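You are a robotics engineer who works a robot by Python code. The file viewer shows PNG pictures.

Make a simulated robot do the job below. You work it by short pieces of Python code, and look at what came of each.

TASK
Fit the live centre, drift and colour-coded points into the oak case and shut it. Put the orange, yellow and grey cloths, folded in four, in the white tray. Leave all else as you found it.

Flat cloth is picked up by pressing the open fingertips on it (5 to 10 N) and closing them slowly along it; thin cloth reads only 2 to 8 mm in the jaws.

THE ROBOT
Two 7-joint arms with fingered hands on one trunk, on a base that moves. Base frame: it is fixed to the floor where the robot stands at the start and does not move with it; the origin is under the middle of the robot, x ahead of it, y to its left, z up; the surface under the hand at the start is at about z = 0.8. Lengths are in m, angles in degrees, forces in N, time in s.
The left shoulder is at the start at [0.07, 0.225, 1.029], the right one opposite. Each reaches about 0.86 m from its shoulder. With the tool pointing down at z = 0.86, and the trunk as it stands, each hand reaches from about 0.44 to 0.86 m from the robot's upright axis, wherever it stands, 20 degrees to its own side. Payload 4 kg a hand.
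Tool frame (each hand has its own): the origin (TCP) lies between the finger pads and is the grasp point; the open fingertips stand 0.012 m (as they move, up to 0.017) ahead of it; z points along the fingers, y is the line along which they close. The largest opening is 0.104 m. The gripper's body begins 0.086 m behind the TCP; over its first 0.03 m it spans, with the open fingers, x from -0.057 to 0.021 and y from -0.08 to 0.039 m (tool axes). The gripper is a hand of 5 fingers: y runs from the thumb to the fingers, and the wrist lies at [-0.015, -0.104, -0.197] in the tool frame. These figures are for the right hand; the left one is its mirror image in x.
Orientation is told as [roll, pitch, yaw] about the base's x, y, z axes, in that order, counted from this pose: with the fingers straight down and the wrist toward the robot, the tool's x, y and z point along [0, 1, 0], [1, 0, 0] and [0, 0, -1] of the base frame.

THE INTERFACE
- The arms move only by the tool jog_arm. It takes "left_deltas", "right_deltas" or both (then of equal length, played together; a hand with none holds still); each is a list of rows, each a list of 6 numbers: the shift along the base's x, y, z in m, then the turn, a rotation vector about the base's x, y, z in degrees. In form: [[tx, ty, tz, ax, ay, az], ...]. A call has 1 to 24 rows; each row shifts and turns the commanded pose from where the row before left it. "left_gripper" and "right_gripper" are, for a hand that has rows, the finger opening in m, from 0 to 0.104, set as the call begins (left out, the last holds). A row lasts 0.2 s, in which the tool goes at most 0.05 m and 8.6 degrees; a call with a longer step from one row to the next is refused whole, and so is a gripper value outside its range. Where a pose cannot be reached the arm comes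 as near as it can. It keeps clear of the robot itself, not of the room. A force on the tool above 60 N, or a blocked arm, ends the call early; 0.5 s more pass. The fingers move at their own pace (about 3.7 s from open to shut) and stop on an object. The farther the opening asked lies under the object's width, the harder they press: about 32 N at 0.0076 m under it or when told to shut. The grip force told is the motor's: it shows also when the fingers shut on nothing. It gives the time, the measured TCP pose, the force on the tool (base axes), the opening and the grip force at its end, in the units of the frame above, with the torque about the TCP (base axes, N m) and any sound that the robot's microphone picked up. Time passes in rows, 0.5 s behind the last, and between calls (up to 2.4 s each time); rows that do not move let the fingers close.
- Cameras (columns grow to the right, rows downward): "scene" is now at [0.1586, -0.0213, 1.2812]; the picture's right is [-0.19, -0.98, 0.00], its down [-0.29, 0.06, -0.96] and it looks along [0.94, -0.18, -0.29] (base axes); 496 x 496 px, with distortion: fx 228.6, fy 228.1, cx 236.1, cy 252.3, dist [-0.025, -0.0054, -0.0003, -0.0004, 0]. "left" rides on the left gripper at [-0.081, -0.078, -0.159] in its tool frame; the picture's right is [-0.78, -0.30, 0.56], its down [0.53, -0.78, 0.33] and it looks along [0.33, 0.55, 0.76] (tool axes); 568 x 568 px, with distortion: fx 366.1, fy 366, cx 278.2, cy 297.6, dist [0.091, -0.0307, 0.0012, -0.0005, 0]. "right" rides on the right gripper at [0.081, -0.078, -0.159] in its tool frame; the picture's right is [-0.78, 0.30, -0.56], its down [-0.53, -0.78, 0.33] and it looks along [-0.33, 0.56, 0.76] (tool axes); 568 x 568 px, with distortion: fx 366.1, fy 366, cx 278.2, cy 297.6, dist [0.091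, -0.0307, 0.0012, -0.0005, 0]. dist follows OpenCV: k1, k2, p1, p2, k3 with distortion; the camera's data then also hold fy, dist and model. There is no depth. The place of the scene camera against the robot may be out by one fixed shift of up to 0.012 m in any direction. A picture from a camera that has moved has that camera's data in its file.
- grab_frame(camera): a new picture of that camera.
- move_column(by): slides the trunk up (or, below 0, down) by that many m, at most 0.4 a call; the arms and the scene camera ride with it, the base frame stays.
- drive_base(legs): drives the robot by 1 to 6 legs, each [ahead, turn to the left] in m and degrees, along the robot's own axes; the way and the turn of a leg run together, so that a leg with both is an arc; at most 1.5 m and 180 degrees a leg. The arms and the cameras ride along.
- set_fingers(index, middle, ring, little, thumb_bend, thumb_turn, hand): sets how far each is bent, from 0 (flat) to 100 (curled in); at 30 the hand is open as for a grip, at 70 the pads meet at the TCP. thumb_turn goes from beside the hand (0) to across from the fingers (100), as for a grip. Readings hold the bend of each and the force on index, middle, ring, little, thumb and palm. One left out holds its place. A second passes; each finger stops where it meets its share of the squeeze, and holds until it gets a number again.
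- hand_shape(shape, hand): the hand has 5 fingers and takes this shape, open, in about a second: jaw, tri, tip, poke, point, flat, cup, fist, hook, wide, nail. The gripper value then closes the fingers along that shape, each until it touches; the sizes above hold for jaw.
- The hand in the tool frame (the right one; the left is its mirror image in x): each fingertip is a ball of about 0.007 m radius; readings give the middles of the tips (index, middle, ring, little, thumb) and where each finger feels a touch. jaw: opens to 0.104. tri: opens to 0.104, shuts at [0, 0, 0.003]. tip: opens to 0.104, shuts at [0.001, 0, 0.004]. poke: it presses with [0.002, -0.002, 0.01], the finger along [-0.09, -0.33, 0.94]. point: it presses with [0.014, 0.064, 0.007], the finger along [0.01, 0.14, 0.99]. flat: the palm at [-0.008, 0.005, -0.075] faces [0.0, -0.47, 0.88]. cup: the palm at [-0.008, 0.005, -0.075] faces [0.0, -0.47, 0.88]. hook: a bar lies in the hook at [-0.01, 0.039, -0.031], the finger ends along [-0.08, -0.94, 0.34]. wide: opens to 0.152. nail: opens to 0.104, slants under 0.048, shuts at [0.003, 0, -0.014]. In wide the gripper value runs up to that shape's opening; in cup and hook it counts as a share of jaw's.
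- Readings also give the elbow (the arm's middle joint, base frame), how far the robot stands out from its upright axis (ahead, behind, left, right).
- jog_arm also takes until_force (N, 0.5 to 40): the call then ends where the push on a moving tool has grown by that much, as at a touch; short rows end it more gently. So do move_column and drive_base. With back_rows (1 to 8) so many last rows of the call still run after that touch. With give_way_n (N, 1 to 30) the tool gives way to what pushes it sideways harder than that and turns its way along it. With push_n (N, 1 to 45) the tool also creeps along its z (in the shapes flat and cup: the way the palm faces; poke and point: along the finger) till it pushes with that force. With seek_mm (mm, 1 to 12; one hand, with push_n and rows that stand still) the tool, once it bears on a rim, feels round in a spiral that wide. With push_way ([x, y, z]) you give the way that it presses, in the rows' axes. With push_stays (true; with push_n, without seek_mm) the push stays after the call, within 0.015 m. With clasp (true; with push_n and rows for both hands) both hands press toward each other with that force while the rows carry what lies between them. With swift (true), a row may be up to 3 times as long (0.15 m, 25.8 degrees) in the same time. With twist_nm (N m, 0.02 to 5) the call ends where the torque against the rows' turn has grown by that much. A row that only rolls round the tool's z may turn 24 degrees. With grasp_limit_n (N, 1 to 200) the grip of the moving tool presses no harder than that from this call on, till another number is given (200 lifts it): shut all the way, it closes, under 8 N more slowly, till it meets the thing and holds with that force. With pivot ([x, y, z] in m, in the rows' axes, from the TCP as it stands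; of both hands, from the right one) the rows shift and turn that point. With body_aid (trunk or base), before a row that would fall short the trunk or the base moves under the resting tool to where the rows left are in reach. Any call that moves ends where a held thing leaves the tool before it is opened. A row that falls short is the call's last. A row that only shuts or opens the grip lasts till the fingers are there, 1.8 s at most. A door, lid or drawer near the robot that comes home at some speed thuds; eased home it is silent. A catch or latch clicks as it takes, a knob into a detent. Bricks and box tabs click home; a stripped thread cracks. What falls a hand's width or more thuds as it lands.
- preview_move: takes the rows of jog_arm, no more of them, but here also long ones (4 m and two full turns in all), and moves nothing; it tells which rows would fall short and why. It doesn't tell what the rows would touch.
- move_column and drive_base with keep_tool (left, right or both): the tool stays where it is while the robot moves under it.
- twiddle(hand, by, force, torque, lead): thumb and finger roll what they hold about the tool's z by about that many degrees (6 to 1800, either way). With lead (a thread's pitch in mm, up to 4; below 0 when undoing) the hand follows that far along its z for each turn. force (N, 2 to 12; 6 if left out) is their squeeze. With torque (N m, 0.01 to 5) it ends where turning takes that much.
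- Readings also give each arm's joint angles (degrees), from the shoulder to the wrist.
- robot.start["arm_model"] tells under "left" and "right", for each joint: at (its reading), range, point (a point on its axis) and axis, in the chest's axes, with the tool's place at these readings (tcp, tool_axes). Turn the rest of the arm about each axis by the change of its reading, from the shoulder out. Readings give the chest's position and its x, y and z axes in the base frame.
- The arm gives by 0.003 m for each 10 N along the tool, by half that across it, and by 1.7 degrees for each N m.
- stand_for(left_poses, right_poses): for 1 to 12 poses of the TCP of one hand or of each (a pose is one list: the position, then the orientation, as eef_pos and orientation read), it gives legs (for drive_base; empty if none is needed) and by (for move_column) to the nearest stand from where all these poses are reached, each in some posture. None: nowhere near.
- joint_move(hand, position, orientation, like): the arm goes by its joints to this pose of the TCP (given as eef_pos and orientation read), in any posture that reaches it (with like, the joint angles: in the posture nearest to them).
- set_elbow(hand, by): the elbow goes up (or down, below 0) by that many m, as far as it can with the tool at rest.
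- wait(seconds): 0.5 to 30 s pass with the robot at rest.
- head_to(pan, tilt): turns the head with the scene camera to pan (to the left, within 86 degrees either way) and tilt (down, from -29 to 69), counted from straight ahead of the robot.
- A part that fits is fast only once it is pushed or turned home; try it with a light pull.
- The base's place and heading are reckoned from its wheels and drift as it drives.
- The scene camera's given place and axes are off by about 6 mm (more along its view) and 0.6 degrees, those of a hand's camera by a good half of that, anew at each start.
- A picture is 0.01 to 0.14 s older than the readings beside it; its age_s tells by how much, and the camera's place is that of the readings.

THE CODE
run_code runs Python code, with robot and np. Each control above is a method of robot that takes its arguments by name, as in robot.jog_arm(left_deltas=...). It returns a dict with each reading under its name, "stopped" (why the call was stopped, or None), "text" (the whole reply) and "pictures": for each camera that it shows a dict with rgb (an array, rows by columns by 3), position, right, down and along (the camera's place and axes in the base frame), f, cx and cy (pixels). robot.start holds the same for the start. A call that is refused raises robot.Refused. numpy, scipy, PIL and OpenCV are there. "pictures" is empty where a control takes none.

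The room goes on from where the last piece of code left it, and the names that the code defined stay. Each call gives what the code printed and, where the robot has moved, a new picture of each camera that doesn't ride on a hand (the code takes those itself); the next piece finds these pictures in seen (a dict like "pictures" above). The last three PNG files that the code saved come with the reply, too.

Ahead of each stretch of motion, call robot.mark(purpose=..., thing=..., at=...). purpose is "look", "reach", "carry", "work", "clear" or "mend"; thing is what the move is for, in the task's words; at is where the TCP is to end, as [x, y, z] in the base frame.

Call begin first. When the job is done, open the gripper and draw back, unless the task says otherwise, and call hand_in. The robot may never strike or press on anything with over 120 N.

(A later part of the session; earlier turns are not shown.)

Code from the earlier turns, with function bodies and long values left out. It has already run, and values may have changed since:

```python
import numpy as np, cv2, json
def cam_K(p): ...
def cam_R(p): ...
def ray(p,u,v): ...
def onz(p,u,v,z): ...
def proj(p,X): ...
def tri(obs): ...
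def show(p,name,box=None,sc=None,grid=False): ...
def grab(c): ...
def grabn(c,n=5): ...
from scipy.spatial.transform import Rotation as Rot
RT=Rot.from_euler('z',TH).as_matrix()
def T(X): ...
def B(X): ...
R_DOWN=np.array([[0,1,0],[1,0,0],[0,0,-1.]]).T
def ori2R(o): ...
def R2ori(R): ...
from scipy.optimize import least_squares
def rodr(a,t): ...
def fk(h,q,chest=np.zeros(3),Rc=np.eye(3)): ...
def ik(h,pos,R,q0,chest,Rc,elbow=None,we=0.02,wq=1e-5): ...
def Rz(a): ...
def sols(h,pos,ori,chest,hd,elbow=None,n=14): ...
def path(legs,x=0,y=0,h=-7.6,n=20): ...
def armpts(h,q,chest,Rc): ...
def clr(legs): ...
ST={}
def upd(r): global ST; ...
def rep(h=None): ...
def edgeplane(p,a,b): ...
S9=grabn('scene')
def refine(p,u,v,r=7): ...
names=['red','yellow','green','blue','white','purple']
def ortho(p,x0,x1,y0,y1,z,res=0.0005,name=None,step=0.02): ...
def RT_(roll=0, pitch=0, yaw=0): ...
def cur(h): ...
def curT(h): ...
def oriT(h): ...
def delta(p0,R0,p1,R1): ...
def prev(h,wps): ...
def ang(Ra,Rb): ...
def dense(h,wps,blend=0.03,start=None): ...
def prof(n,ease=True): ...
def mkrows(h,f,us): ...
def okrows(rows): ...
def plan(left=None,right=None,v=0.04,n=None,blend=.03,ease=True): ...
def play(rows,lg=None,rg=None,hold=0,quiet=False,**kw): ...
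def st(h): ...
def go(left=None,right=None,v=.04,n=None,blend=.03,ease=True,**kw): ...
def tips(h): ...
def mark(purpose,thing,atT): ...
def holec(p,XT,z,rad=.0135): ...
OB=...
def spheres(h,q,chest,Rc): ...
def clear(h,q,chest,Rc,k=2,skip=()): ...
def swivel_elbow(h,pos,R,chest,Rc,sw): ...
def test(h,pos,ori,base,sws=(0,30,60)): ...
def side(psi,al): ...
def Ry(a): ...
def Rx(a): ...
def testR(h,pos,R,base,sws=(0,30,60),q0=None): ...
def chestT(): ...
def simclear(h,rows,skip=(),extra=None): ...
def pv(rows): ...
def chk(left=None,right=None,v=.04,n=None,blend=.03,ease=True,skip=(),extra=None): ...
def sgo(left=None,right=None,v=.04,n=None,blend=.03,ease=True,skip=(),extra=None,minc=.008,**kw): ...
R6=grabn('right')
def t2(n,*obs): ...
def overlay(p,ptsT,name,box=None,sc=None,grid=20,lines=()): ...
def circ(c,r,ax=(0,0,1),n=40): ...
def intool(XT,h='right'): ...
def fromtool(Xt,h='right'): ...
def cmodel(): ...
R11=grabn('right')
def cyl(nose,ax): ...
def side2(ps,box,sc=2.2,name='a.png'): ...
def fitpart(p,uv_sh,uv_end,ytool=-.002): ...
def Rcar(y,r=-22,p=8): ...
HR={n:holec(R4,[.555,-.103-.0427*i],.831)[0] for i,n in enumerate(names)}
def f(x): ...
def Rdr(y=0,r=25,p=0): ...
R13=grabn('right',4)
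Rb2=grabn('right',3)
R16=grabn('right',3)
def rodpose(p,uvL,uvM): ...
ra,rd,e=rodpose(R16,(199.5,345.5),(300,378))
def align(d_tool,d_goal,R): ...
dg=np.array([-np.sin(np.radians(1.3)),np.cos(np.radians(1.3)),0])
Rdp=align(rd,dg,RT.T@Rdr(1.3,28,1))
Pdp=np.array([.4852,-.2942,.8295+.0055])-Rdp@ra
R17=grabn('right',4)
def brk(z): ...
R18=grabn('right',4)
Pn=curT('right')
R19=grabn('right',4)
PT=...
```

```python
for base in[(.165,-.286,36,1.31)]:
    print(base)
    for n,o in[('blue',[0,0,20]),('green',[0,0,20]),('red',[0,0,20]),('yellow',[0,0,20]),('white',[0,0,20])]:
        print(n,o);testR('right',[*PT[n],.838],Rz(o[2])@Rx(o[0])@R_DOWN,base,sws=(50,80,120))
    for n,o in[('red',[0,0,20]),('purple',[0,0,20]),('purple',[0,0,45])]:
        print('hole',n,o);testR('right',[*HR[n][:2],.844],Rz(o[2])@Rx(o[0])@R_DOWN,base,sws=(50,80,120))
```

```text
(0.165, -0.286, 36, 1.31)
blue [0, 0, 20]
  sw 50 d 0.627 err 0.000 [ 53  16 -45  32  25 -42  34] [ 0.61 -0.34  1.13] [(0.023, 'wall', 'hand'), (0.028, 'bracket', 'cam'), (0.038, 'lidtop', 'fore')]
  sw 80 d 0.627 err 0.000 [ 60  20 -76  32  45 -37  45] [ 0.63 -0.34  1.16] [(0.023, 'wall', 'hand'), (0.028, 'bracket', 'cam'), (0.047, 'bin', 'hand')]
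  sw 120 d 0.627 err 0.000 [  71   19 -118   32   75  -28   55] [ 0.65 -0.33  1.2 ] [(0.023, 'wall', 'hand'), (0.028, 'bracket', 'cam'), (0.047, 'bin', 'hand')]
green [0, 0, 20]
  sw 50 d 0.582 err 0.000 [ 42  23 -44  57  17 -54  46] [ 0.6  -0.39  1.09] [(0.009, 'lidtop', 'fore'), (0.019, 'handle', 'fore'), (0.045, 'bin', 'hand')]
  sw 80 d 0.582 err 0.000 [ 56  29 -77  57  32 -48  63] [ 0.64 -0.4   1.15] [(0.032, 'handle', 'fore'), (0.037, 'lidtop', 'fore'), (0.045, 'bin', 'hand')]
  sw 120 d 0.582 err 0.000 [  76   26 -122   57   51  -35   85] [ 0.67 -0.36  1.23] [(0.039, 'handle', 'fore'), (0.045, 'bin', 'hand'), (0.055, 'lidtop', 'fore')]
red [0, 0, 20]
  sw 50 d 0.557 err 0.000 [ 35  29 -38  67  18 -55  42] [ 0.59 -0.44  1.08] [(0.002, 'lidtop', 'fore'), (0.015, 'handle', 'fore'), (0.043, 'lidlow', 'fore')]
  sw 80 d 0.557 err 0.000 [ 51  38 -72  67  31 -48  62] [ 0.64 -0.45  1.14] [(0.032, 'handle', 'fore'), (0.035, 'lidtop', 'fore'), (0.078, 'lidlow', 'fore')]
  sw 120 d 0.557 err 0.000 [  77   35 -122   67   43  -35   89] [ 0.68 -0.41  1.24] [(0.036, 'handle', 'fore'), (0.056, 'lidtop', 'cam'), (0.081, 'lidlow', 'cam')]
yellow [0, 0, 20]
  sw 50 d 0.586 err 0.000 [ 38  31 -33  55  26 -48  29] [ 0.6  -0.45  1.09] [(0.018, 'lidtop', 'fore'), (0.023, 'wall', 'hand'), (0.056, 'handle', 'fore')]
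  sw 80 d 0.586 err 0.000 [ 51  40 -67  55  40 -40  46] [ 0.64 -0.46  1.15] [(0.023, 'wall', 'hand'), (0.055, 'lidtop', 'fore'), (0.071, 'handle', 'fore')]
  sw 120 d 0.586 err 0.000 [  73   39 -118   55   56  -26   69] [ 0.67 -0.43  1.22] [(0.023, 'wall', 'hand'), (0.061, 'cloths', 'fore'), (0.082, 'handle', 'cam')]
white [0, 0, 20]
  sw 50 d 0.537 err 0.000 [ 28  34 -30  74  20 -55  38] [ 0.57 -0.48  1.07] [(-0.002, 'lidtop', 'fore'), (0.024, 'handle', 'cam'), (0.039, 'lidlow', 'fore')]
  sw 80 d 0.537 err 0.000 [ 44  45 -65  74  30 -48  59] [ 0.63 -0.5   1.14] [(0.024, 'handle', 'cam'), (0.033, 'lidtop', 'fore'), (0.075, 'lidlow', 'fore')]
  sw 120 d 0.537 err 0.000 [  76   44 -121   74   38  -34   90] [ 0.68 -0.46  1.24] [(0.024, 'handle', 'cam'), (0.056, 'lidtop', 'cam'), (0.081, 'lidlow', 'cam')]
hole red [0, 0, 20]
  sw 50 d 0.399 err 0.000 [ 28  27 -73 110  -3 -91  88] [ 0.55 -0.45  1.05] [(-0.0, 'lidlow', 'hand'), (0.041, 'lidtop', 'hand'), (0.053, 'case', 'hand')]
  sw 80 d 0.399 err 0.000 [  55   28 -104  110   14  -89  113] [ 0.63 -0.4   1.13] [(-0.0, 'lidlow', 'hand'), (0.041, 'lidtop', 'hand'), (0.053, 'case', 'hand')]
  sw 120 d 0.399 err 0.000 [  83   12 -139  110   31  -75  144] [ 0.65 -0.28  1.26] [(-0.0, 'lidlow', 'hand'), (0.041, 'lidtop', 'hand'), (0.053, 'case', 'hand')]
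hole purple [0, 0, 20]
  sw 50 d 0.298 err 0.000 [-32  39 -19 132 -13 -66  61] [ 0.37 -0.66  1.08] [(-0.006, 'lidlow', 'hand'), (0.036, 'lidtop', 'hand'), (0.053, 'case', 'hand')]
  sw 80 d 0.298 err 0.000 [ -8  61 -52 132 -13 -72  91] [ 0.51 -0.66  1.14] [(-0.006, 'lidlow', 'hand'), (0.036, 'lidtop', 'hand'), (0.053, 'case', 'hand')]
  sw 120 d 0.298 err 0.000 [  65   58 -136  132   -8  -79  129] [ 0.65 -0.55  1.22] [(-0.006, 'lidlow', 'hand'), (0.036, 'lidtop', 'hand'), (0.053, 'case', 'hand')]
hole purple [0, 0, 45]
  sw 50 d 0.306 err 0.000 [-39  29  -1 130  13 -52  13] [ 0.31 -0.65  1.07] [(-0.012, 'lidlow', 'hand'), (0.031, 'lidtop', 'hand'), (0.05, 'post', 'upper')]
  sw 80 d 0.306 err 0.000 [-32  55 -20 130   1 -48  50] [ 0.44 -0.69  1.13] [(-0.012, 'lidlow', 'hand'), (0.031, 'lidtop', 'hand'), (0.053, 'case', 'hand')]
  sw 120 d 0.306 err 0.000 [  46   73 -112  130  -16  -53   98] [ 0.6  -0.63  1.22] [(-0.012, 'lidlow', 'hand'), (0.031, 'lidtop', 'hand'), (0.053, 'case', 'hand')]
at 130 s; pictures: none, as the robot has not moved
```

```python
# oriented lid model
def setlid(hx=.6045,hy=-.211,yaw=1.4,lean=10.3):
    global OBO
    Rl=Rz(yaw)@Ry(lean);o=np.array([hx,hy,.835])
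    OBO=dict(lidback=(o,Rl,[.039,-.142,0],[.048,.142,.177]),lidtop=(o,Rl,[0,-.142,.168],[.048,.142,.177]),lidL=(o,Rl,[0,.133,0],[.048,.142,.177]),lidR=(o,Rl,[0,-.142,0],[.048,-.133,.177]),lidbot=(o,Rl,[0,-.142,0],[.048,.142,.009]),handle=(o,Rl,[.048,-.045,.155],[.083,.045,.166]))
for k in('lidtop','lidlow','handle'):OB.pop(k,None)
setlid()
def dists(S,skip=()):
    for n,(lo,hi) in OB.items():
        if n not in skip: yield n,np.linalg.norm(np.maximum(0,np.maximum(np.array(lo)-S[:,:3],S[:,:3]-np.array(hi))),axis=1)-S[:,3]
    for n,(o,Rl,lo,hi) in OBO.items():
        if n not in skip:
            X=(S[:,:3]-o)@Rl;yield n,np.linalg.norm(np.maximum(0,np.maximum(np.array(lo)-X,X-np.array(hi))),axis=1)-S[:,3]
def clear(h,q,chest,Rc,k=2,skip=()):
    S,lab=spheres(h,q,chest,Rc)
    return sorted((round(float(d.min()),3),n,lab[d.argmin()]) for n,d in dists(S,skip))[:k]
def simclear(h,rows,skip=(),extra=None,start=None):
    ch,Rc=chestT();p,R=cur(h);q=np.array(ST[h+'_joint angles']);best={};ft=np.array(ST[h+'_fingertips'])
    ft=ft[ft[:,2]>-.03]
    for i,rw in enumerate(rows):
        p=p+np.array(rw[:3]);R=Rot.from_rotvec(rw[3:],degrees=True).as_matrix()@R
        q,e,P=ik(h,T(p),RT.T@R,q,ch,Rc,wq=2e-5)
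        S,lab=spheres(h,q,ch,Rc);m=len(ft)
        F=np.vstack([np.c_[ft,np.full(m,.008)],np.c_[ft*[1,0,1]+np.c_[np.zeros(m),np.where(ft[:,1]>0,np.maximum(ft[:,1]+.005,.033),np.minimum(ft[:,1]-.005,-.035)),np.full(m,-.04)],np.full(m,.011)]])
        lab=lab+['finger']*len(F)
        if extra is not None: F=np.vstack([F,extra]);lab=lab+['held']*len(extra)
        S=np.vstack([S,np.c_[T(F[:,:3]@R.T+p),F[:,3]]])
        for n,d in dists(S,skip):
            j=d.argmin()
            if n not in best or d[j]<best[n][0]: best[n]=(round(float(d[j]),3),n,lab[j],i)
    return sorted(best.values())[:4],np.round(q).astype(int).tolist(),np.round(P[3],2).tolist()
def Ryaw(y,p=0,r=0): return RT@Rz(y)@Ry(p)@Rx(r)@R_DOWN
mark('reach','red point',[.874,-.15,.836])
sgo(right=[([.545,-.30,1.05],Ryaw(5,2,12)),([.66,-.28,1.07],Ryaw(12,0,5)),([.80,-.24,1.06],Ryaw(20))],v=.045,blend=.04,rg=0.044)
r=upd(robot.drive_base(legs=[[0,35]],keep_tool='right'));st('right');print(r['stopped'],ST['robot x, y, heading'],T(ST['chest position']));st('left')
upd(robot.head_to(pan=-33,tilt=50))
```

```text
11 rows: every row is in reach
   right [(0.026, 'cloths', 'hand', 10), (0.043, 'lidtop', 'finger', 4), (0.045, 'post', 'upper', 0), (0.054, 'lidback', 'finger', 5)] [62, 11, -73, 73, 35, -63, 44] [0.53, -0.55, 1.26]
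R T [ 0.8007 -0.2404  1.0595] ori [-0.1  0.2 20.1] F [-1.1  0.2 -0.3] op 0.0425 gf 0.1 ff [0.0, 0.1, 0.1, 0.1, 0.0, 0.1] el [ 0.531 -0.545  1.26 ] q [62, 11, -74, 73, 36, -63, 44]
t 132.3 stopped None ["right joints allow a turn about the tool's z of: [80.0, -80.0]"]
R T [ 0.8    -0.2374  1.0594] ori [ 0.1 -0.2 20.6] F [-1.4 -0.3  1.1] op 0.0425 gf 0.0 ff [0.0, 0.0, 0.0, 0.1, 0.0, 0.0] el [ 0.623 -0.584  1.302] q [46, 64, -63, 108, 34, -65, 67]
None [0.1985, -0.2607, 43.2] [ 0.1659 -0.2836  1.4084]
L T [0.5084 0.1896 1.7159] ori [ 0.   0.4 36.3] F [-1.1 -0.4  0.3] op 0.1037 gf 0.0 ff [0.0, 0.0, 0.0, 0.1, 0.1, 0.0] el [0.22  0.069 1.683] q [148, 8, -116, 24, 119, -100, 14]
at 139 s; pictures: scene
```

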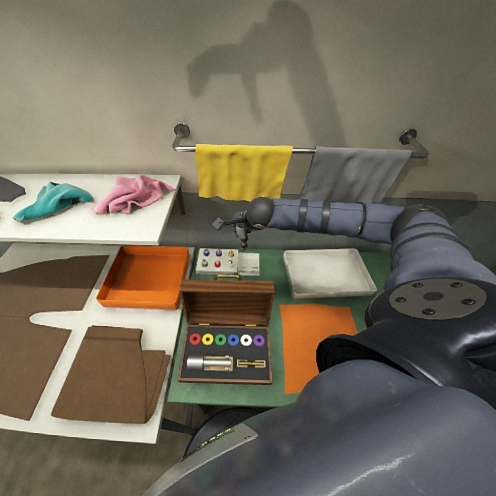

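```python
Q0=grabn('right',3)
ch,Rc=chestT();print(clear('right',np.array(ST['right_joint angles']),ch-[0,0,.1],Rc,k=3))
upd(robot.move_column(by=-0.10));Q1=grabn('right',3)
sgo(right=[([.85,-.18,.925],Ryaw(20)),([.872,-.152,.895],Ryaw(20))],v=.03,rg=0.044)
Q2=grabn('right',4);print(np.array(ST['right_fingertips']))
show(Q1,'a.png',grid=20);show(Q2,'b.png',grid=20)
```

```text
[(0.063, 'handle', 'hand'), (0.071, 'lidback', 'hand'), (0.071, 'lidtop', 'hand')]
6 rows: every row is in reach
   right [(0.048, 'handle', 'finger', 0), (0.073, 'cloths', 'fore', 4), (0.076, 'lidback', 'hand', 0), (0.076, 'lidtop', 'hand', 0)] [51, 43, -66, 77, 32, -57, 59] [0.64, -0.47, 1.15]
R T [ 0.8719 -0.1519  0.894 ] ori [ 0.2  0.  20.1] F [-2.3  0.2  0.2] op 0.0425 gf 0.1 ff [0.0, 0.0, 0.0, 0.0, 0.0, 0.1] el [ 0.641 -0.474  1.151] q [50, 42, -64, 77, 32, -57, 58]
t 142.7 stopped None ["right joints allow a turn about the tool's z of: [90.0, -90.0]"]
[[-0.0005  0.0293  0.0042]
 [-0.0077 -0.0044 -0.0466]
 [-0.025  -0.0071 -0.0548]
 [-0.0358 -0.0077 -0.0613]
 [ 0.     -0.0303  0.0031]]
at 143 s; pictures: scene, a.png, b.png
```

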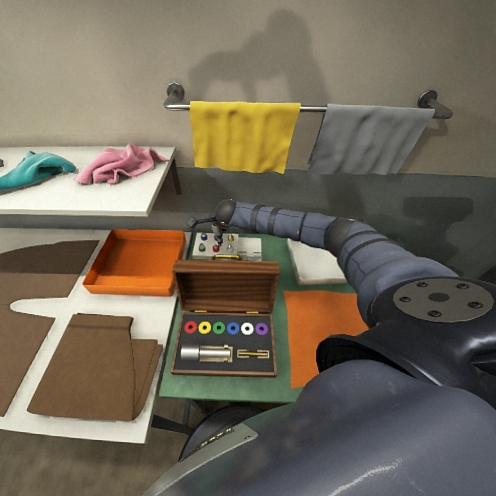

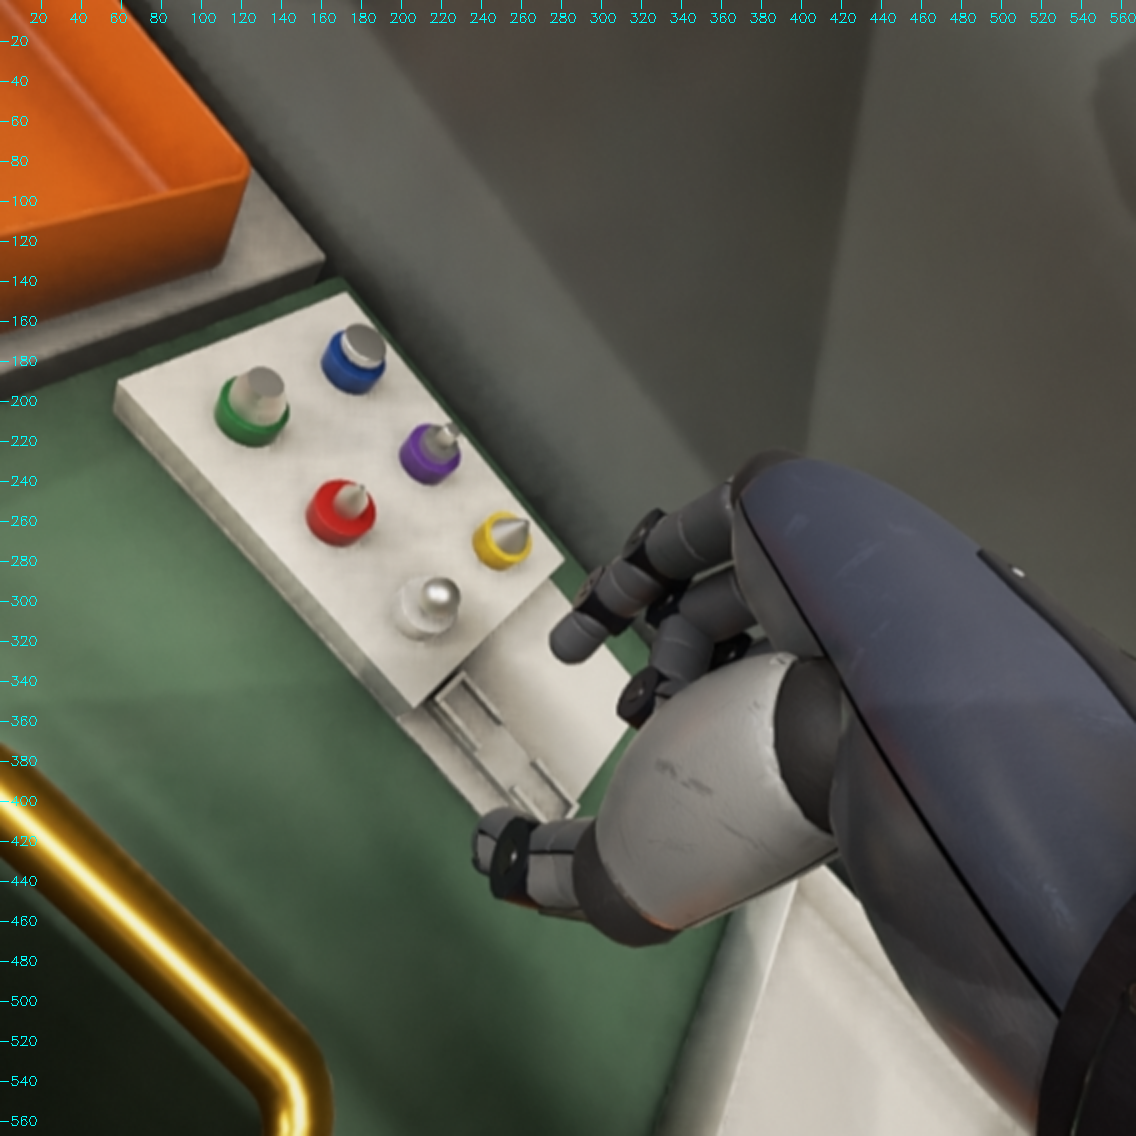

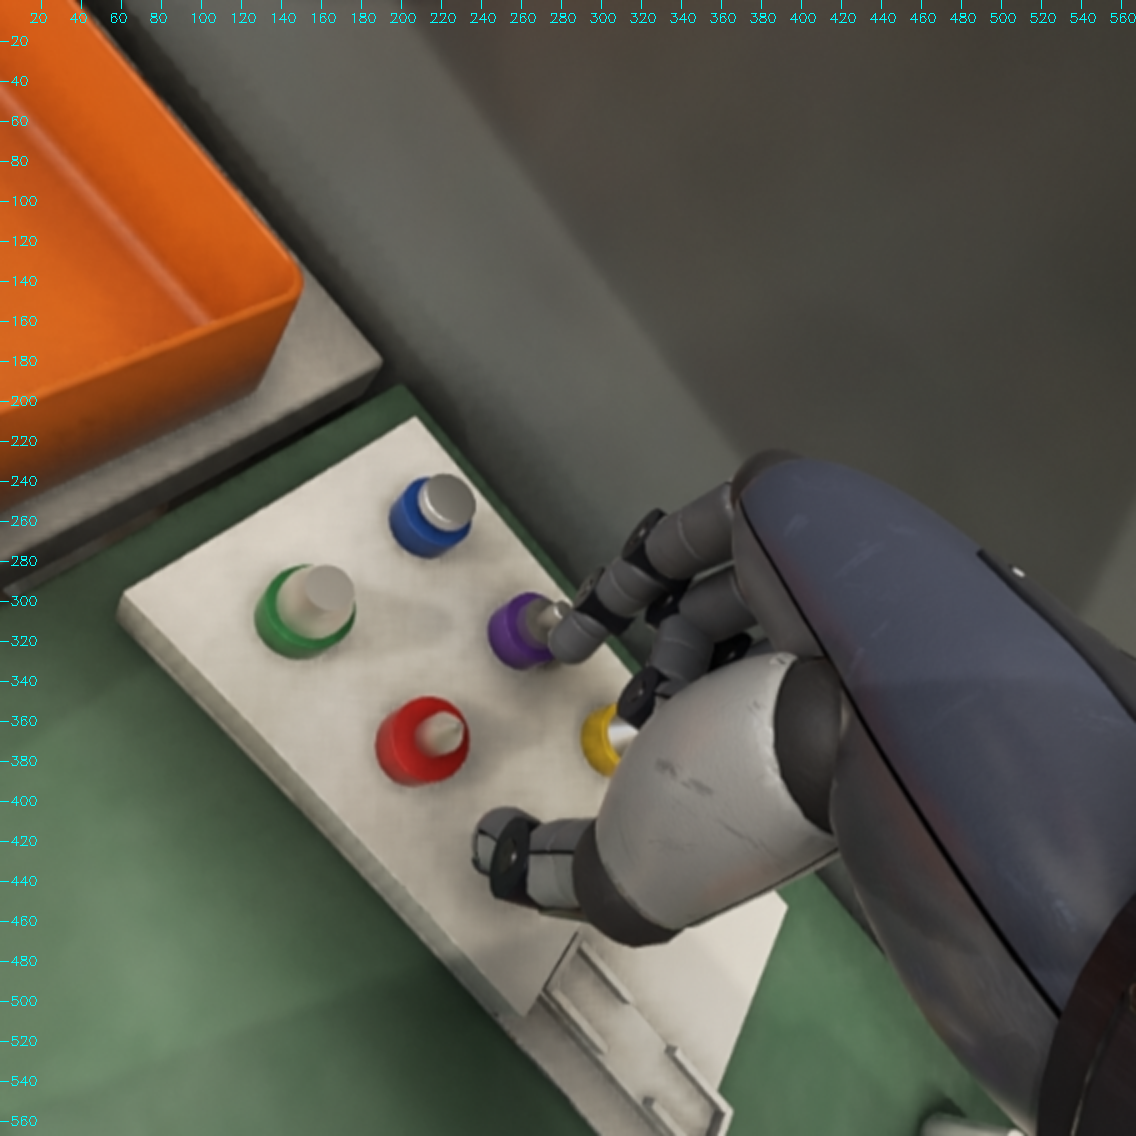

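```python
from scipy.ndimage import map_coordinates
from scipy.spatial import ConvexHull
def chroma(p,col):
    im=p['rgb'].astype(float);R_,G_,B_=im[...,0],im[...,1],im[...,2];S_=im.sum(2)+40
    return dict(red=(R_-G_),green=(G_-R_),blue=(B_-R_),yellow=(R_+G_)/2-B_,purple=(B_-G_))[col]/S_
def sil(p,c,axv,r,h):
    axv=np.array(axv,float)/np.linalg.norm(axv)
    P=np.vstack([circ(c,r,axv,48)[:-1],circ(np.array(c)+h*axv,r,axv,48)[:-1]]);uv=proj(p,B(P));return uv[ConvexHull(uv).vertices]
def edgepts(p,col,poly,w=5):
    ch=chroma(p,col);pts=[];cen=poly.mean(0);Pn=np.vstack([poly,poly[:1]]);L=np.r_[0,np.cumsum(np.linalg.norm(np.diff(Pn,axis=0),axis=1))]
    for s_ in np.linspace(0,L[-1],70,endpoint=False):
        q=np.array([np.interp(s_,L,Pn[:,k]) for k in range(2)]);n=q-cen;n/=np.linalg.norm(n);t=np.arange(-w-2,w+2.01,.25)
        X=q+t[:,None]*n
        if X.min()<1 or X.max()>566: continue
        v=map_coordinates(ch,[X[:,1],X[:,0]],order=1);hi=v.max();lo=v[-4:].mean()
        if hi-lo<.09: continue
        k=np.where(v>(hi+lo)/2)[0].max()
        if k>=len(t)-5: continue
        pts.append(q+n*(t[k]+.25*(v[k]-(hi+lo)/2)/(v[k]-v[k+1])))
    return np.array(pts)
def sdist(poly,pts): return np.array([-cv2.pointPolygonTest(poly.astype(np.float32),(float(a),float(b)),True) for a,b in pts])
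def fitcollar(ps,col,c0,r=.013,h=.015,free=('x','y'),it=3):
    x=dict(x=c0[0],y=c0[1],z=c0[2],r=r,h=h)
    for i in range(it):
        E=[edgepts(p,col,sil(p,[x['x'],x['y'],x['z']],[0,0,1],x['r'],x['h']),w=7 if i==0 else 3) for p in ps]
        def f(v):
            y=dict(x);y.update(zip(free,v))
            return np.concatenate([sdist(sil(p,[y['x'],y['y'],y['z']],[0,0,1],y['r'],y['h']),e) for p,e in zip(ps,E) if len(e)])
        o=least_squares(f,[x[k] for k in free],diff_step=None,x_scale=1e-3,loss='cauchy',f_scale=.5,jac=lambda v:np.array([(f(v+np.eye(len(v))[j]*1e-4)-f(v-np.eye(len(v))[j]*1e-4))/2e-4 for j in range(len(v))]).T);x.update(zip(free,o.x))
    return x,np.median(np.abs(o.fun)),[len(e) for e in E]
for n in('red','green','blue','purple','yellow'):
    x,e,k=fitcollar([Q0,Q1,Q2] if n in('red','green','blue') else[Q0,Q1],n,[*PT[n],.823],free=('x','y','z','r','h'),it=4)
    print(n,{a:round(float(b),4) for a,b in x.items()},round(e,2),k)
for n in('red','green','blue','purple','yellow'):
    x,e,k=fitcollar([R6,R11,R13,Rb2],n,[*PT[n],.823],free=('x','y','z','r','h'),it=4)
    print('old',n,{a:round(float(b),4) for a,b in x.items()},round(e,2),k)
```

```text
red {'x': 0.8701, 'y': -0.14, 'z': 0.8277, 'r': 0.0123, 'h': 0.0147} 0.33 [70, 63, 70]
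green {'x': 0.8687, 'y': -0.0858, 'z': 0.8301, 'r': 0.0124, 'h': 0.0147} 0.5 [42, 44, 47]
blue {'x': 0.9281, 'y': -0.0845, 'z': 0.8286, 'r': 0.0121, 'h': 0.0156} 0.33 [47, 47, 49]
purple {'x': 0.9339, 'y': -0.1378, 'z': 0.8219, 'r': 0.0124, 'h': 0.0147} 0.23 [52, 52]
yellow {'x': 0.9329, 'y': -0.1935, 'z': 0.825, 'r': 0.0131, 'h': 0.0134} 0.16 [65, 59]
old red {'x': 0.8746, 'y': -0.1467, 'z': 0.8233, 'r': 0.0125, 'h': 0.0138} 0.44 [59, 60, 60, 65]
old green {'x': 0.8734, 'y': -0.0914, 'z': 0.8242, 'r': 0.0123, 'h': 0.0169} 0.3 [0, 44, 0, 41]
old blue {'x': 0.9348, 'y': -0.0908, 'z': 0.8236, 'r': 0.0123, 'h': 0.0134} 0.51 [41, 50, 41, 47]
old purple {'x': 0.9351, 'y': -0.1464, 'z': 0.8236, 'r': 0.0123, 'h': 0.014} 0.43 [52, 53, 53, 51]
old yellow {'x': 0.9351, 'y': -0.2026, 'z': 0.8242, 'r': 0.0129, 'h': 0.0141} 0.38 [55, 59, 60, 65]
at 143 s; pictures: none, as the robot has not moved
```

```python
ZB=.8236
for n in('red','green','blue'):
    print(n,[np.round([fitcollar([p],n,[PT[n][0],PT[n][1]+.009,ZB],r=.0124,h=.014)[0][k] for k in'xy'],4) for p in(Q1,Q2)])
o,d=ray(Q2,319,349);o=intool(T(o));d=T(d)@(RT.T@cur('right')[1]);print('DIP',o+d*(-.002-o[0])/d[0])
x=fitcollar([Q2],'red',[.874,-.141,ZB],r=.0124,h=.014)[0];cr=np.array([x['x'],x['y'],ZB])
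Rk=Ryaw(20)
def tcp_for(c,R,dz=.0131): return np.array(c)+[0,0,dz]-(RT.T@R)@np.array([0,-.001,0])
sgo(right=[(tcp_for(cr,Rk)+[0,0,.03],Rk),(tcp_for(cr,Rk),Rk)],v=.02,blend=.01,rg=0.038,skip=('table',))
Q3=grabn('right',4);x=fitcollar([Q3],'red',cr,r=.0124,h=.014)[0];c3=np.array([x['x'],x['y'],ZB]);print(cr,c3,intool(c3),np.array(ST['right_fingertips'])[[0,4]])
overlay(Q3,tips('right')[[0,4]],'a.png',(190,270,370,450),grid=10,lines=[circ(c3,.0124),circ(c3+[0,0,.014],.0124)])
```

```text
red [array([ 0.8722, -0.1396]), array([ 0.8726, -0.141 ])]
green [array([ 0.8714, -0.0837]), array([ 0.8712, -0.085 ])]
blue [array([ 0.932 , -0.0827]), array([ 0.9316, -0.0841])]
DIP [-0.002   0.0017 -0.0328]
3 rows: every row is in reach
   right [(0.035, 'handle', 'fore', 2), (0.035, 'lidback', 'fore', 2), (0.035, 'lidtop', 'fore', 2), (0.04, 'lidR', 'fore', 2)] [48, 36, -66, 66, 28, -50, 59] [0.63, -0.45, 1.13]
R T [ 0.8731 -0.1409  0.8367] ori [-0.3  0.1 20. ] F [-1.8  0.2  0.7] op 0.0385 gf 0.1 ff [0.0, 0.1, 0.0, 0.1, 0.1, 0.0] el [ 0.631 -0.445  1.13 ] q [48, 36, -67, 66, 28, -50, 59]
t 143.7 stopped None ["right joints allow a turn about the tool's z of: [70.0, -30.0]"]
[ 0.8726 -0.141   0.8236] [ 0.872  -0.1406  0.8236] [ 0.0007 -0.0009  0.0131] [[ 0.0002  0.0262  0.0048]
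 [ 0.0002 -0.0267  0.0034]]
at 144 s; pictures: scene, a.png
```

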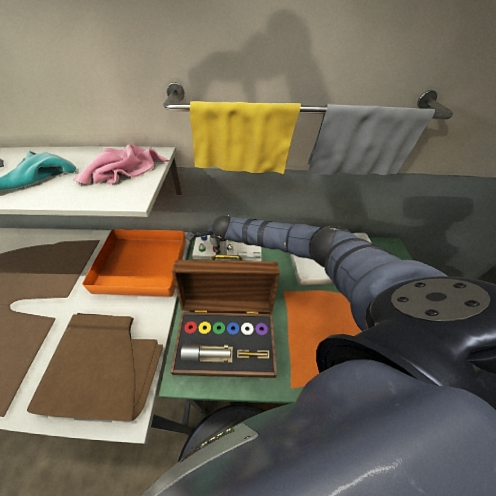

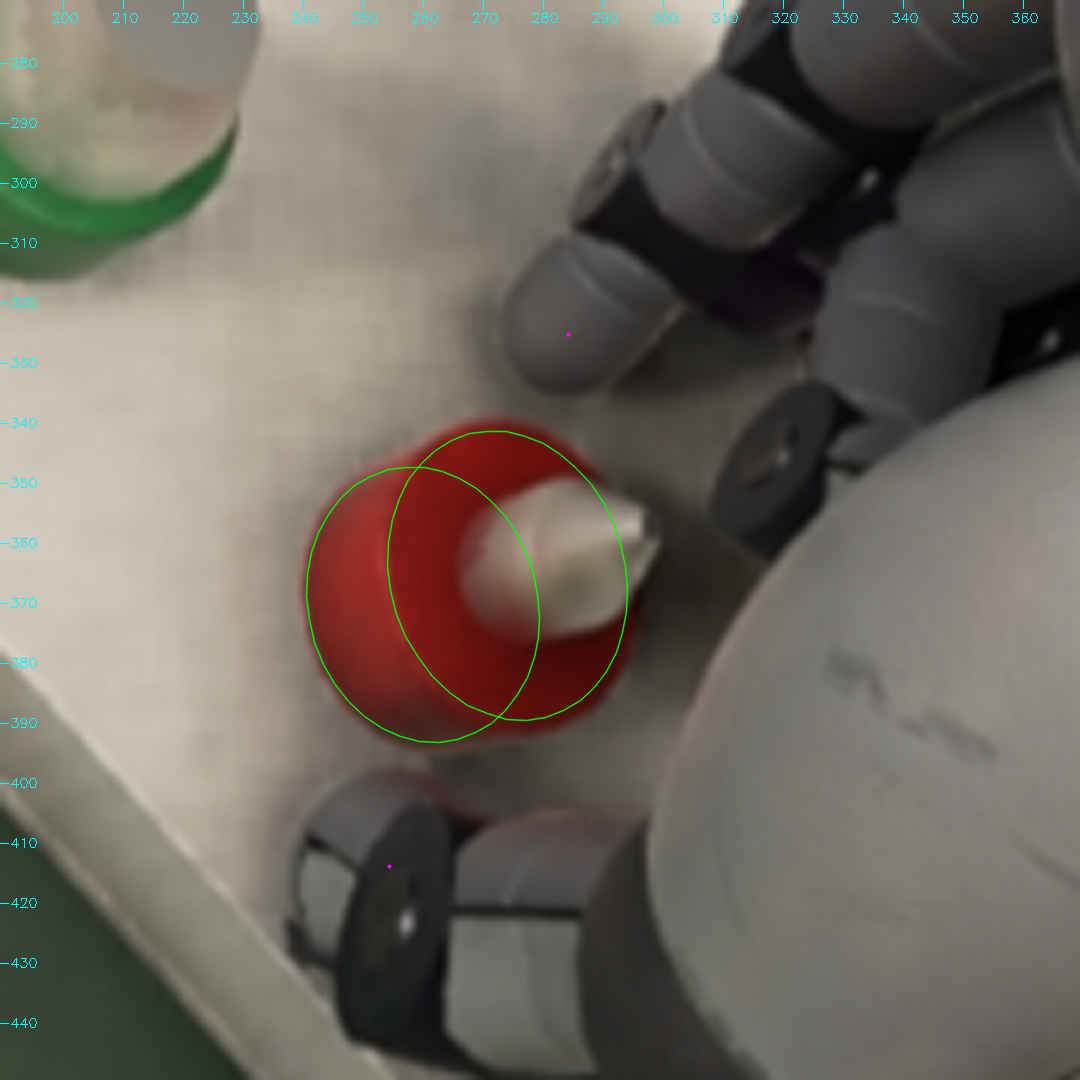

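```python
Pn=tcp_for(c3,Rk)
go(right=[(Pn,Rk)],n=1,hold=3,rg=0.01,grasp_limit_n=10)
print(np.array(ST['right_fingertips'])[[0,4]],ST.get('right_touch'));Qa=grabn('right',3);Pg=curT('right');cin=intool(c3)
mark('carry','red point',[.555,-.098,.843])
go(right=[(Pn+[0,0,.035],Rk)],v=.008)
print(np.array(ST['right_fingertips'])[[0,4]],ST.get('right_touch'));Qb=grabn('right',4)
side2((Qa,Qb),(190,290,350,440),sc=4.6)
```

```text
R T [ 0.8732 -0.1399  0.8363] ori [ 0.2  0.  20. ] F [-1.9  0.4  0.7] op 0.0238 gf 9.9 ff [7.5, 0.0, 0.0, 0.0, 8.1, 0.1] el [ 0.631 -0.445  1.13 ] q [48, 36, -67, 66, 28, -50, 59]
t 145.0 stopped None ["right joints allow a turn about the tool's z of: [70.0, -30.0]"]
[[ 0.0002  0.0174  0.0033]
 [ 0.0006 -0.0194  0.0028]] [[-0.0011, 0.0133, 0.0041], None, None, None, [-0.0002, -0.0128, 0.0027]]
R T [ 0.8736 -0.1401  0.8724] ori [ 0.2 -0.1 20. ] F [-1.8  3.4 -1.8] op 0.0234 gf 10.0 ff [7.9, 0.0, 0.0, 0.0, 7.9, 0.1] el [ 0.638 -0.457  1.142] q [50, 39, -65, 72, 30, -54, 58]
t 146.6 stopped None ["right joints allow a turn about the tool's z of: [80.0, -80.0]"]
[[-0.0009  0.0181  0.0035]
 [-0.0002 -0.018   0.0032]] [[-0.0012, 0.0143, 0.0037], None, None, None, [0.0003, -0.0125, 0.0033]]
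at 147 s; pictures: scene, a.png
```

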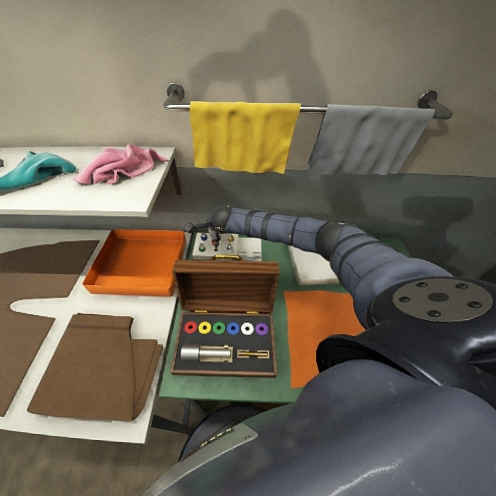

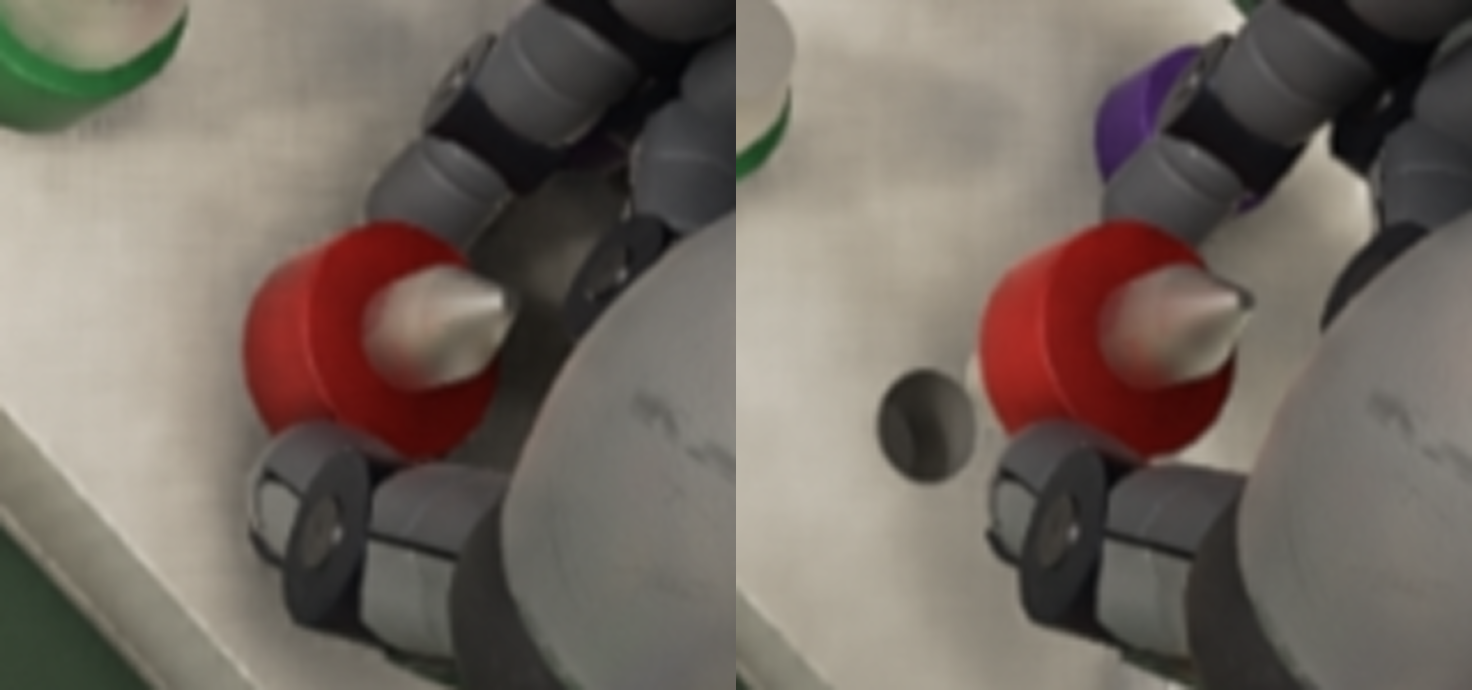

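```python
setlid(hx=.6035,hy=-.206)
OB['shelf']=([.672,-.036,1.145],[1.01,.8,1.178])
hs,dia=holec(Qb,c3,ZB);print('source hole',hs,dia,c3)
EXP=np.array([[0,0,.006,.014],[0,0,.025,.008]])
def over(a,b,Ra,Rb_): 
    ym=min(-.15,(a[1]+b[1])/2)
    return [([a[0]-.01,a[1]-.004,.90],Ra),([.79,min(-.14,a[1]),1.0],Ra),([.745,ym,1.068],Ra),([.59,min(-.13,b[1]),1.068],Rb_),([.548,b[1]-.004,.99],Rb_),(b,Rb_)]
ZF=.8295
dest=np.array([.554,-.098,ZF+.0488])
sgo(right=over(curT('right'),dest,Rk,Rk),v=.045,blend=.04,extra=EXP)
Qc=grabn('right',4);side2((Qb,Qc),(190,290,350,440),sc=4.6);show(Qc,'b.png',grid=20)
```

```text
source hole [ 0.8718 -0.1405  0.8236] 0.014333207539496844 [ 0.872  -0.1406  0.8236]
15 rows: every row is in reach
   right [(0.009, 'case', 'held', 14), (0.022, 'lidL', 'finger', 14), (0.029, 'lidtop', 'held', 7), (0.03, 'shelf', 'cam', 3)] [43, 30, -85, 115, 8, -96, 98] [0.6, -0.42, 1.09]
R T [ 0.5533 -0.0984  0.8777] ori [-0.3  0.2 20. ] F [-0.9 -0.1 -0.6] op 0.0234 gf 10.0 ff [7.9, 0.0, 0.1, 0.1, 7.9, 0.0] el [ 0.626 -0.405  1.122] q [52, 30, -95, 115, 14, -94, 106]
t 150.0 stopped None ["right joints allow a turn about the tool's z of: [70.0, -90.0]"]
at 150 s; pictures: scene, a.png, b.png
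```

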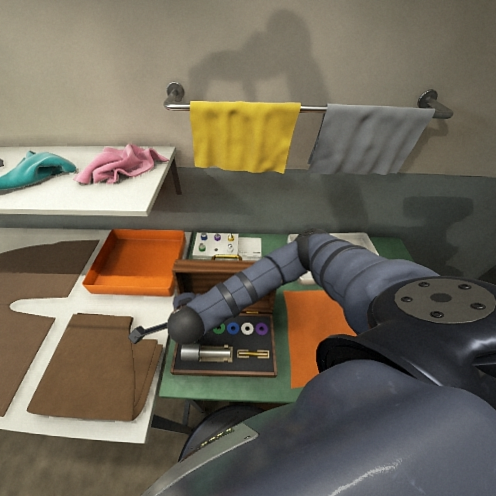

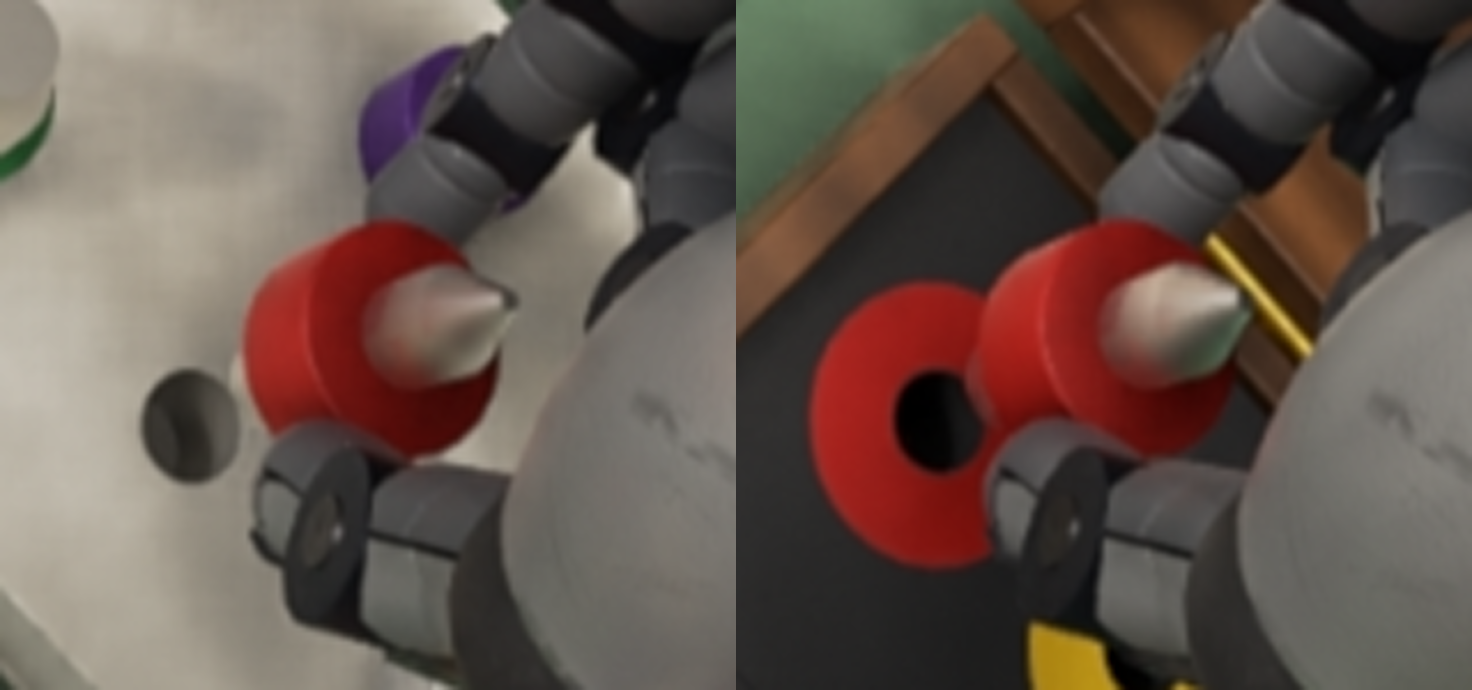

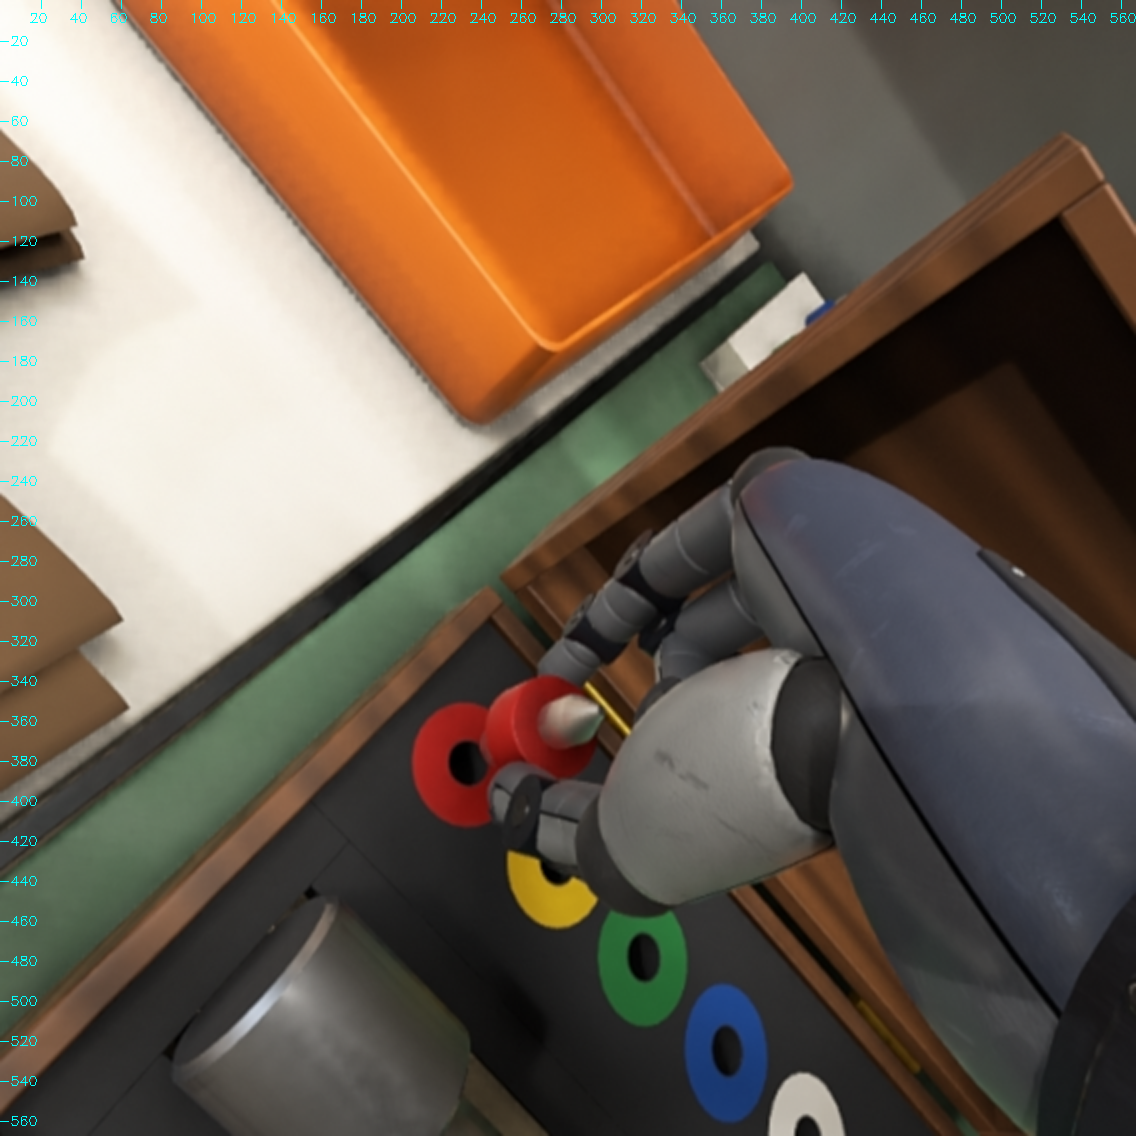

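```python
def ringfit(p,c0,z=ZF,R0=.0187,it=3):
    c=np.array(c0[:2],float);im=p['rgb'].astype(float);g=im.max(2)
    for i in range(it):
        pts=[];w=.005 if i==0 else .002
        for a in np.linspace(0,2*np.pi,90,endpoint=False):
            rr=np.arange(R0-w-.002,R0+w+.002,.0001);e=np.array([np.cos(a),np.sin(a)]);X=np.c_[c+rr[:,None]*e,np.full(len(rr),z)];uv=proj(p,B(X))
            if uv.min()<1 or uv.max()>566: continue
            v=map_coordinates(g,[uv[:,1],uv[:,0]],order=1);hi=v[:12].mean();lo=v[-12:].mean()
            if hi<lo*1.5+5: continue
            ks=np.where(v>(hi+lo)/2)[0];k=ks.max()
            if k<len(rr)-10 and k>10: pts.append(c+rr[k]*e)
        pts=np.array(pts)
        o=least_squares(lambda x:np.r_[(np.linalg.norm(pts-x[:2],axis=1)-x[2])*1e3,(x[2]-R0)*1e3],[*c,R0],loss='cauchy',f_scale=.15,x_scale=1e-3);c=o.x[:2]
    return np.array([*c,z]),round(o.x[2],4),int((np.abs(o.fun)<.3).sum())
for i,n in enumerate(names[:5]):
    try: print(n,ringfit(Qc,HR[n]+[0,.005,0]))
    except Exception as e: print(n,'-')
hd=ringfit(Qc,HR['red']+[0,.005,0])[0]
# axis of the held point in the tool frame, from the source hole seen at the same pose
def campose_intool(p,X):   # express X (table) in that picture's camera frame
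    return cam_R(p)@(B(X)-np.array(p['position']))
def fromcam(p,c): return T(cam_R(p).T@c+np.array(p['position']))
cb=campose_intool(Qa,hs)       # collar bottom centre in camera frame at grasp
print('collar bottom now',fromcam(Qc,cb),'hole',hd, 'src-hole now',fromcam(Qc,campose_intool(Qb,hs)))
```

```text
red (array([ 0.5533, -0.0999,  0.8295]), np.float64(0.0187), 60)
yellow (array([ 0.5548, -0.1432,  0.8295]), np.float64(0.0187), 40)
green (array([ 0.5563, -0.1863,  0.8295]), np.float64(0.0185), 69)
blue (array([ 0.5579, -0.2294,  0.8295]), np.float64(0.0186), 81)
white (array([ 0.5594, -0.2725,  0.8295]), np.float64(0.0186), 42)
collar bottom now [ 0.5519 -0.099   0.8652] hole [ 0.5533 -0.0999  0.8295] src-hole now [ 0.5514 -0.0991  0.8291]
at 150 s; pictures: none, as the robot has not moved
```

```python
mark('work','red point',[.555,-.099,.843])
cbn=fromcam(Qc,cb);Pf=curT('right')+(hd-cbn)
Rnow=cur('right')[1]
go(right=[(Pf+[0,0,.024],Rnow)],v=.008)
go(right=[(Pf+[0,0,-.001],Rnow)],v=.004,ease=False,until_force=5)
print(curT('right')-Pf)
Qd=grabn('right',3);side2((Qa,Qd),(190,290,350,440),sc=4.6)
```

```text
R T [ 0.5552 -0.0991  0.8662] ori [-0.3  0.1 20. ] F [-0.6 -1.  -0.9] op 0.0234 gf 9.8 ff [7.9, 0.0, 0.0, 0.1, 7.8, 0.1] el [ 0.624 -0.407  1.118] q [51, 30, -96, 114, 13, -93, 106]
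t 150.8 stopped None ["right joints allow a turn about the tool's z of: [70.0, -90.0]"]
R T [ 0.5541 -0.099   0.8587] ori [-0.3  0.2 20. ] F [-0.6  0.1  0.3] op 0.0248 gf 9.5 ff [8.6, 0.0, 0.1, 0.0, 9.0, 0.0] el [ 0.621 -0.408  1.114] q [50, 29, -96, 113, 12, -92, 106]
t 152.2 stopped stopped in row 4 (right hand): the force on the tool changed by as much as was asked; the commanded pose now lies on the row's line, as far along as the tool got ["right joints allow a turn about the tool's z of: [70.0, -90.0]", "stopped in row 4 (right hand): the force on the tool changed by as much as was asked; the commanded pose now lies on the row's line, as far along as the tool got"]
[-0.0006  0.0003  0.0167]
at 152 s; pictures: scene, a.png
```

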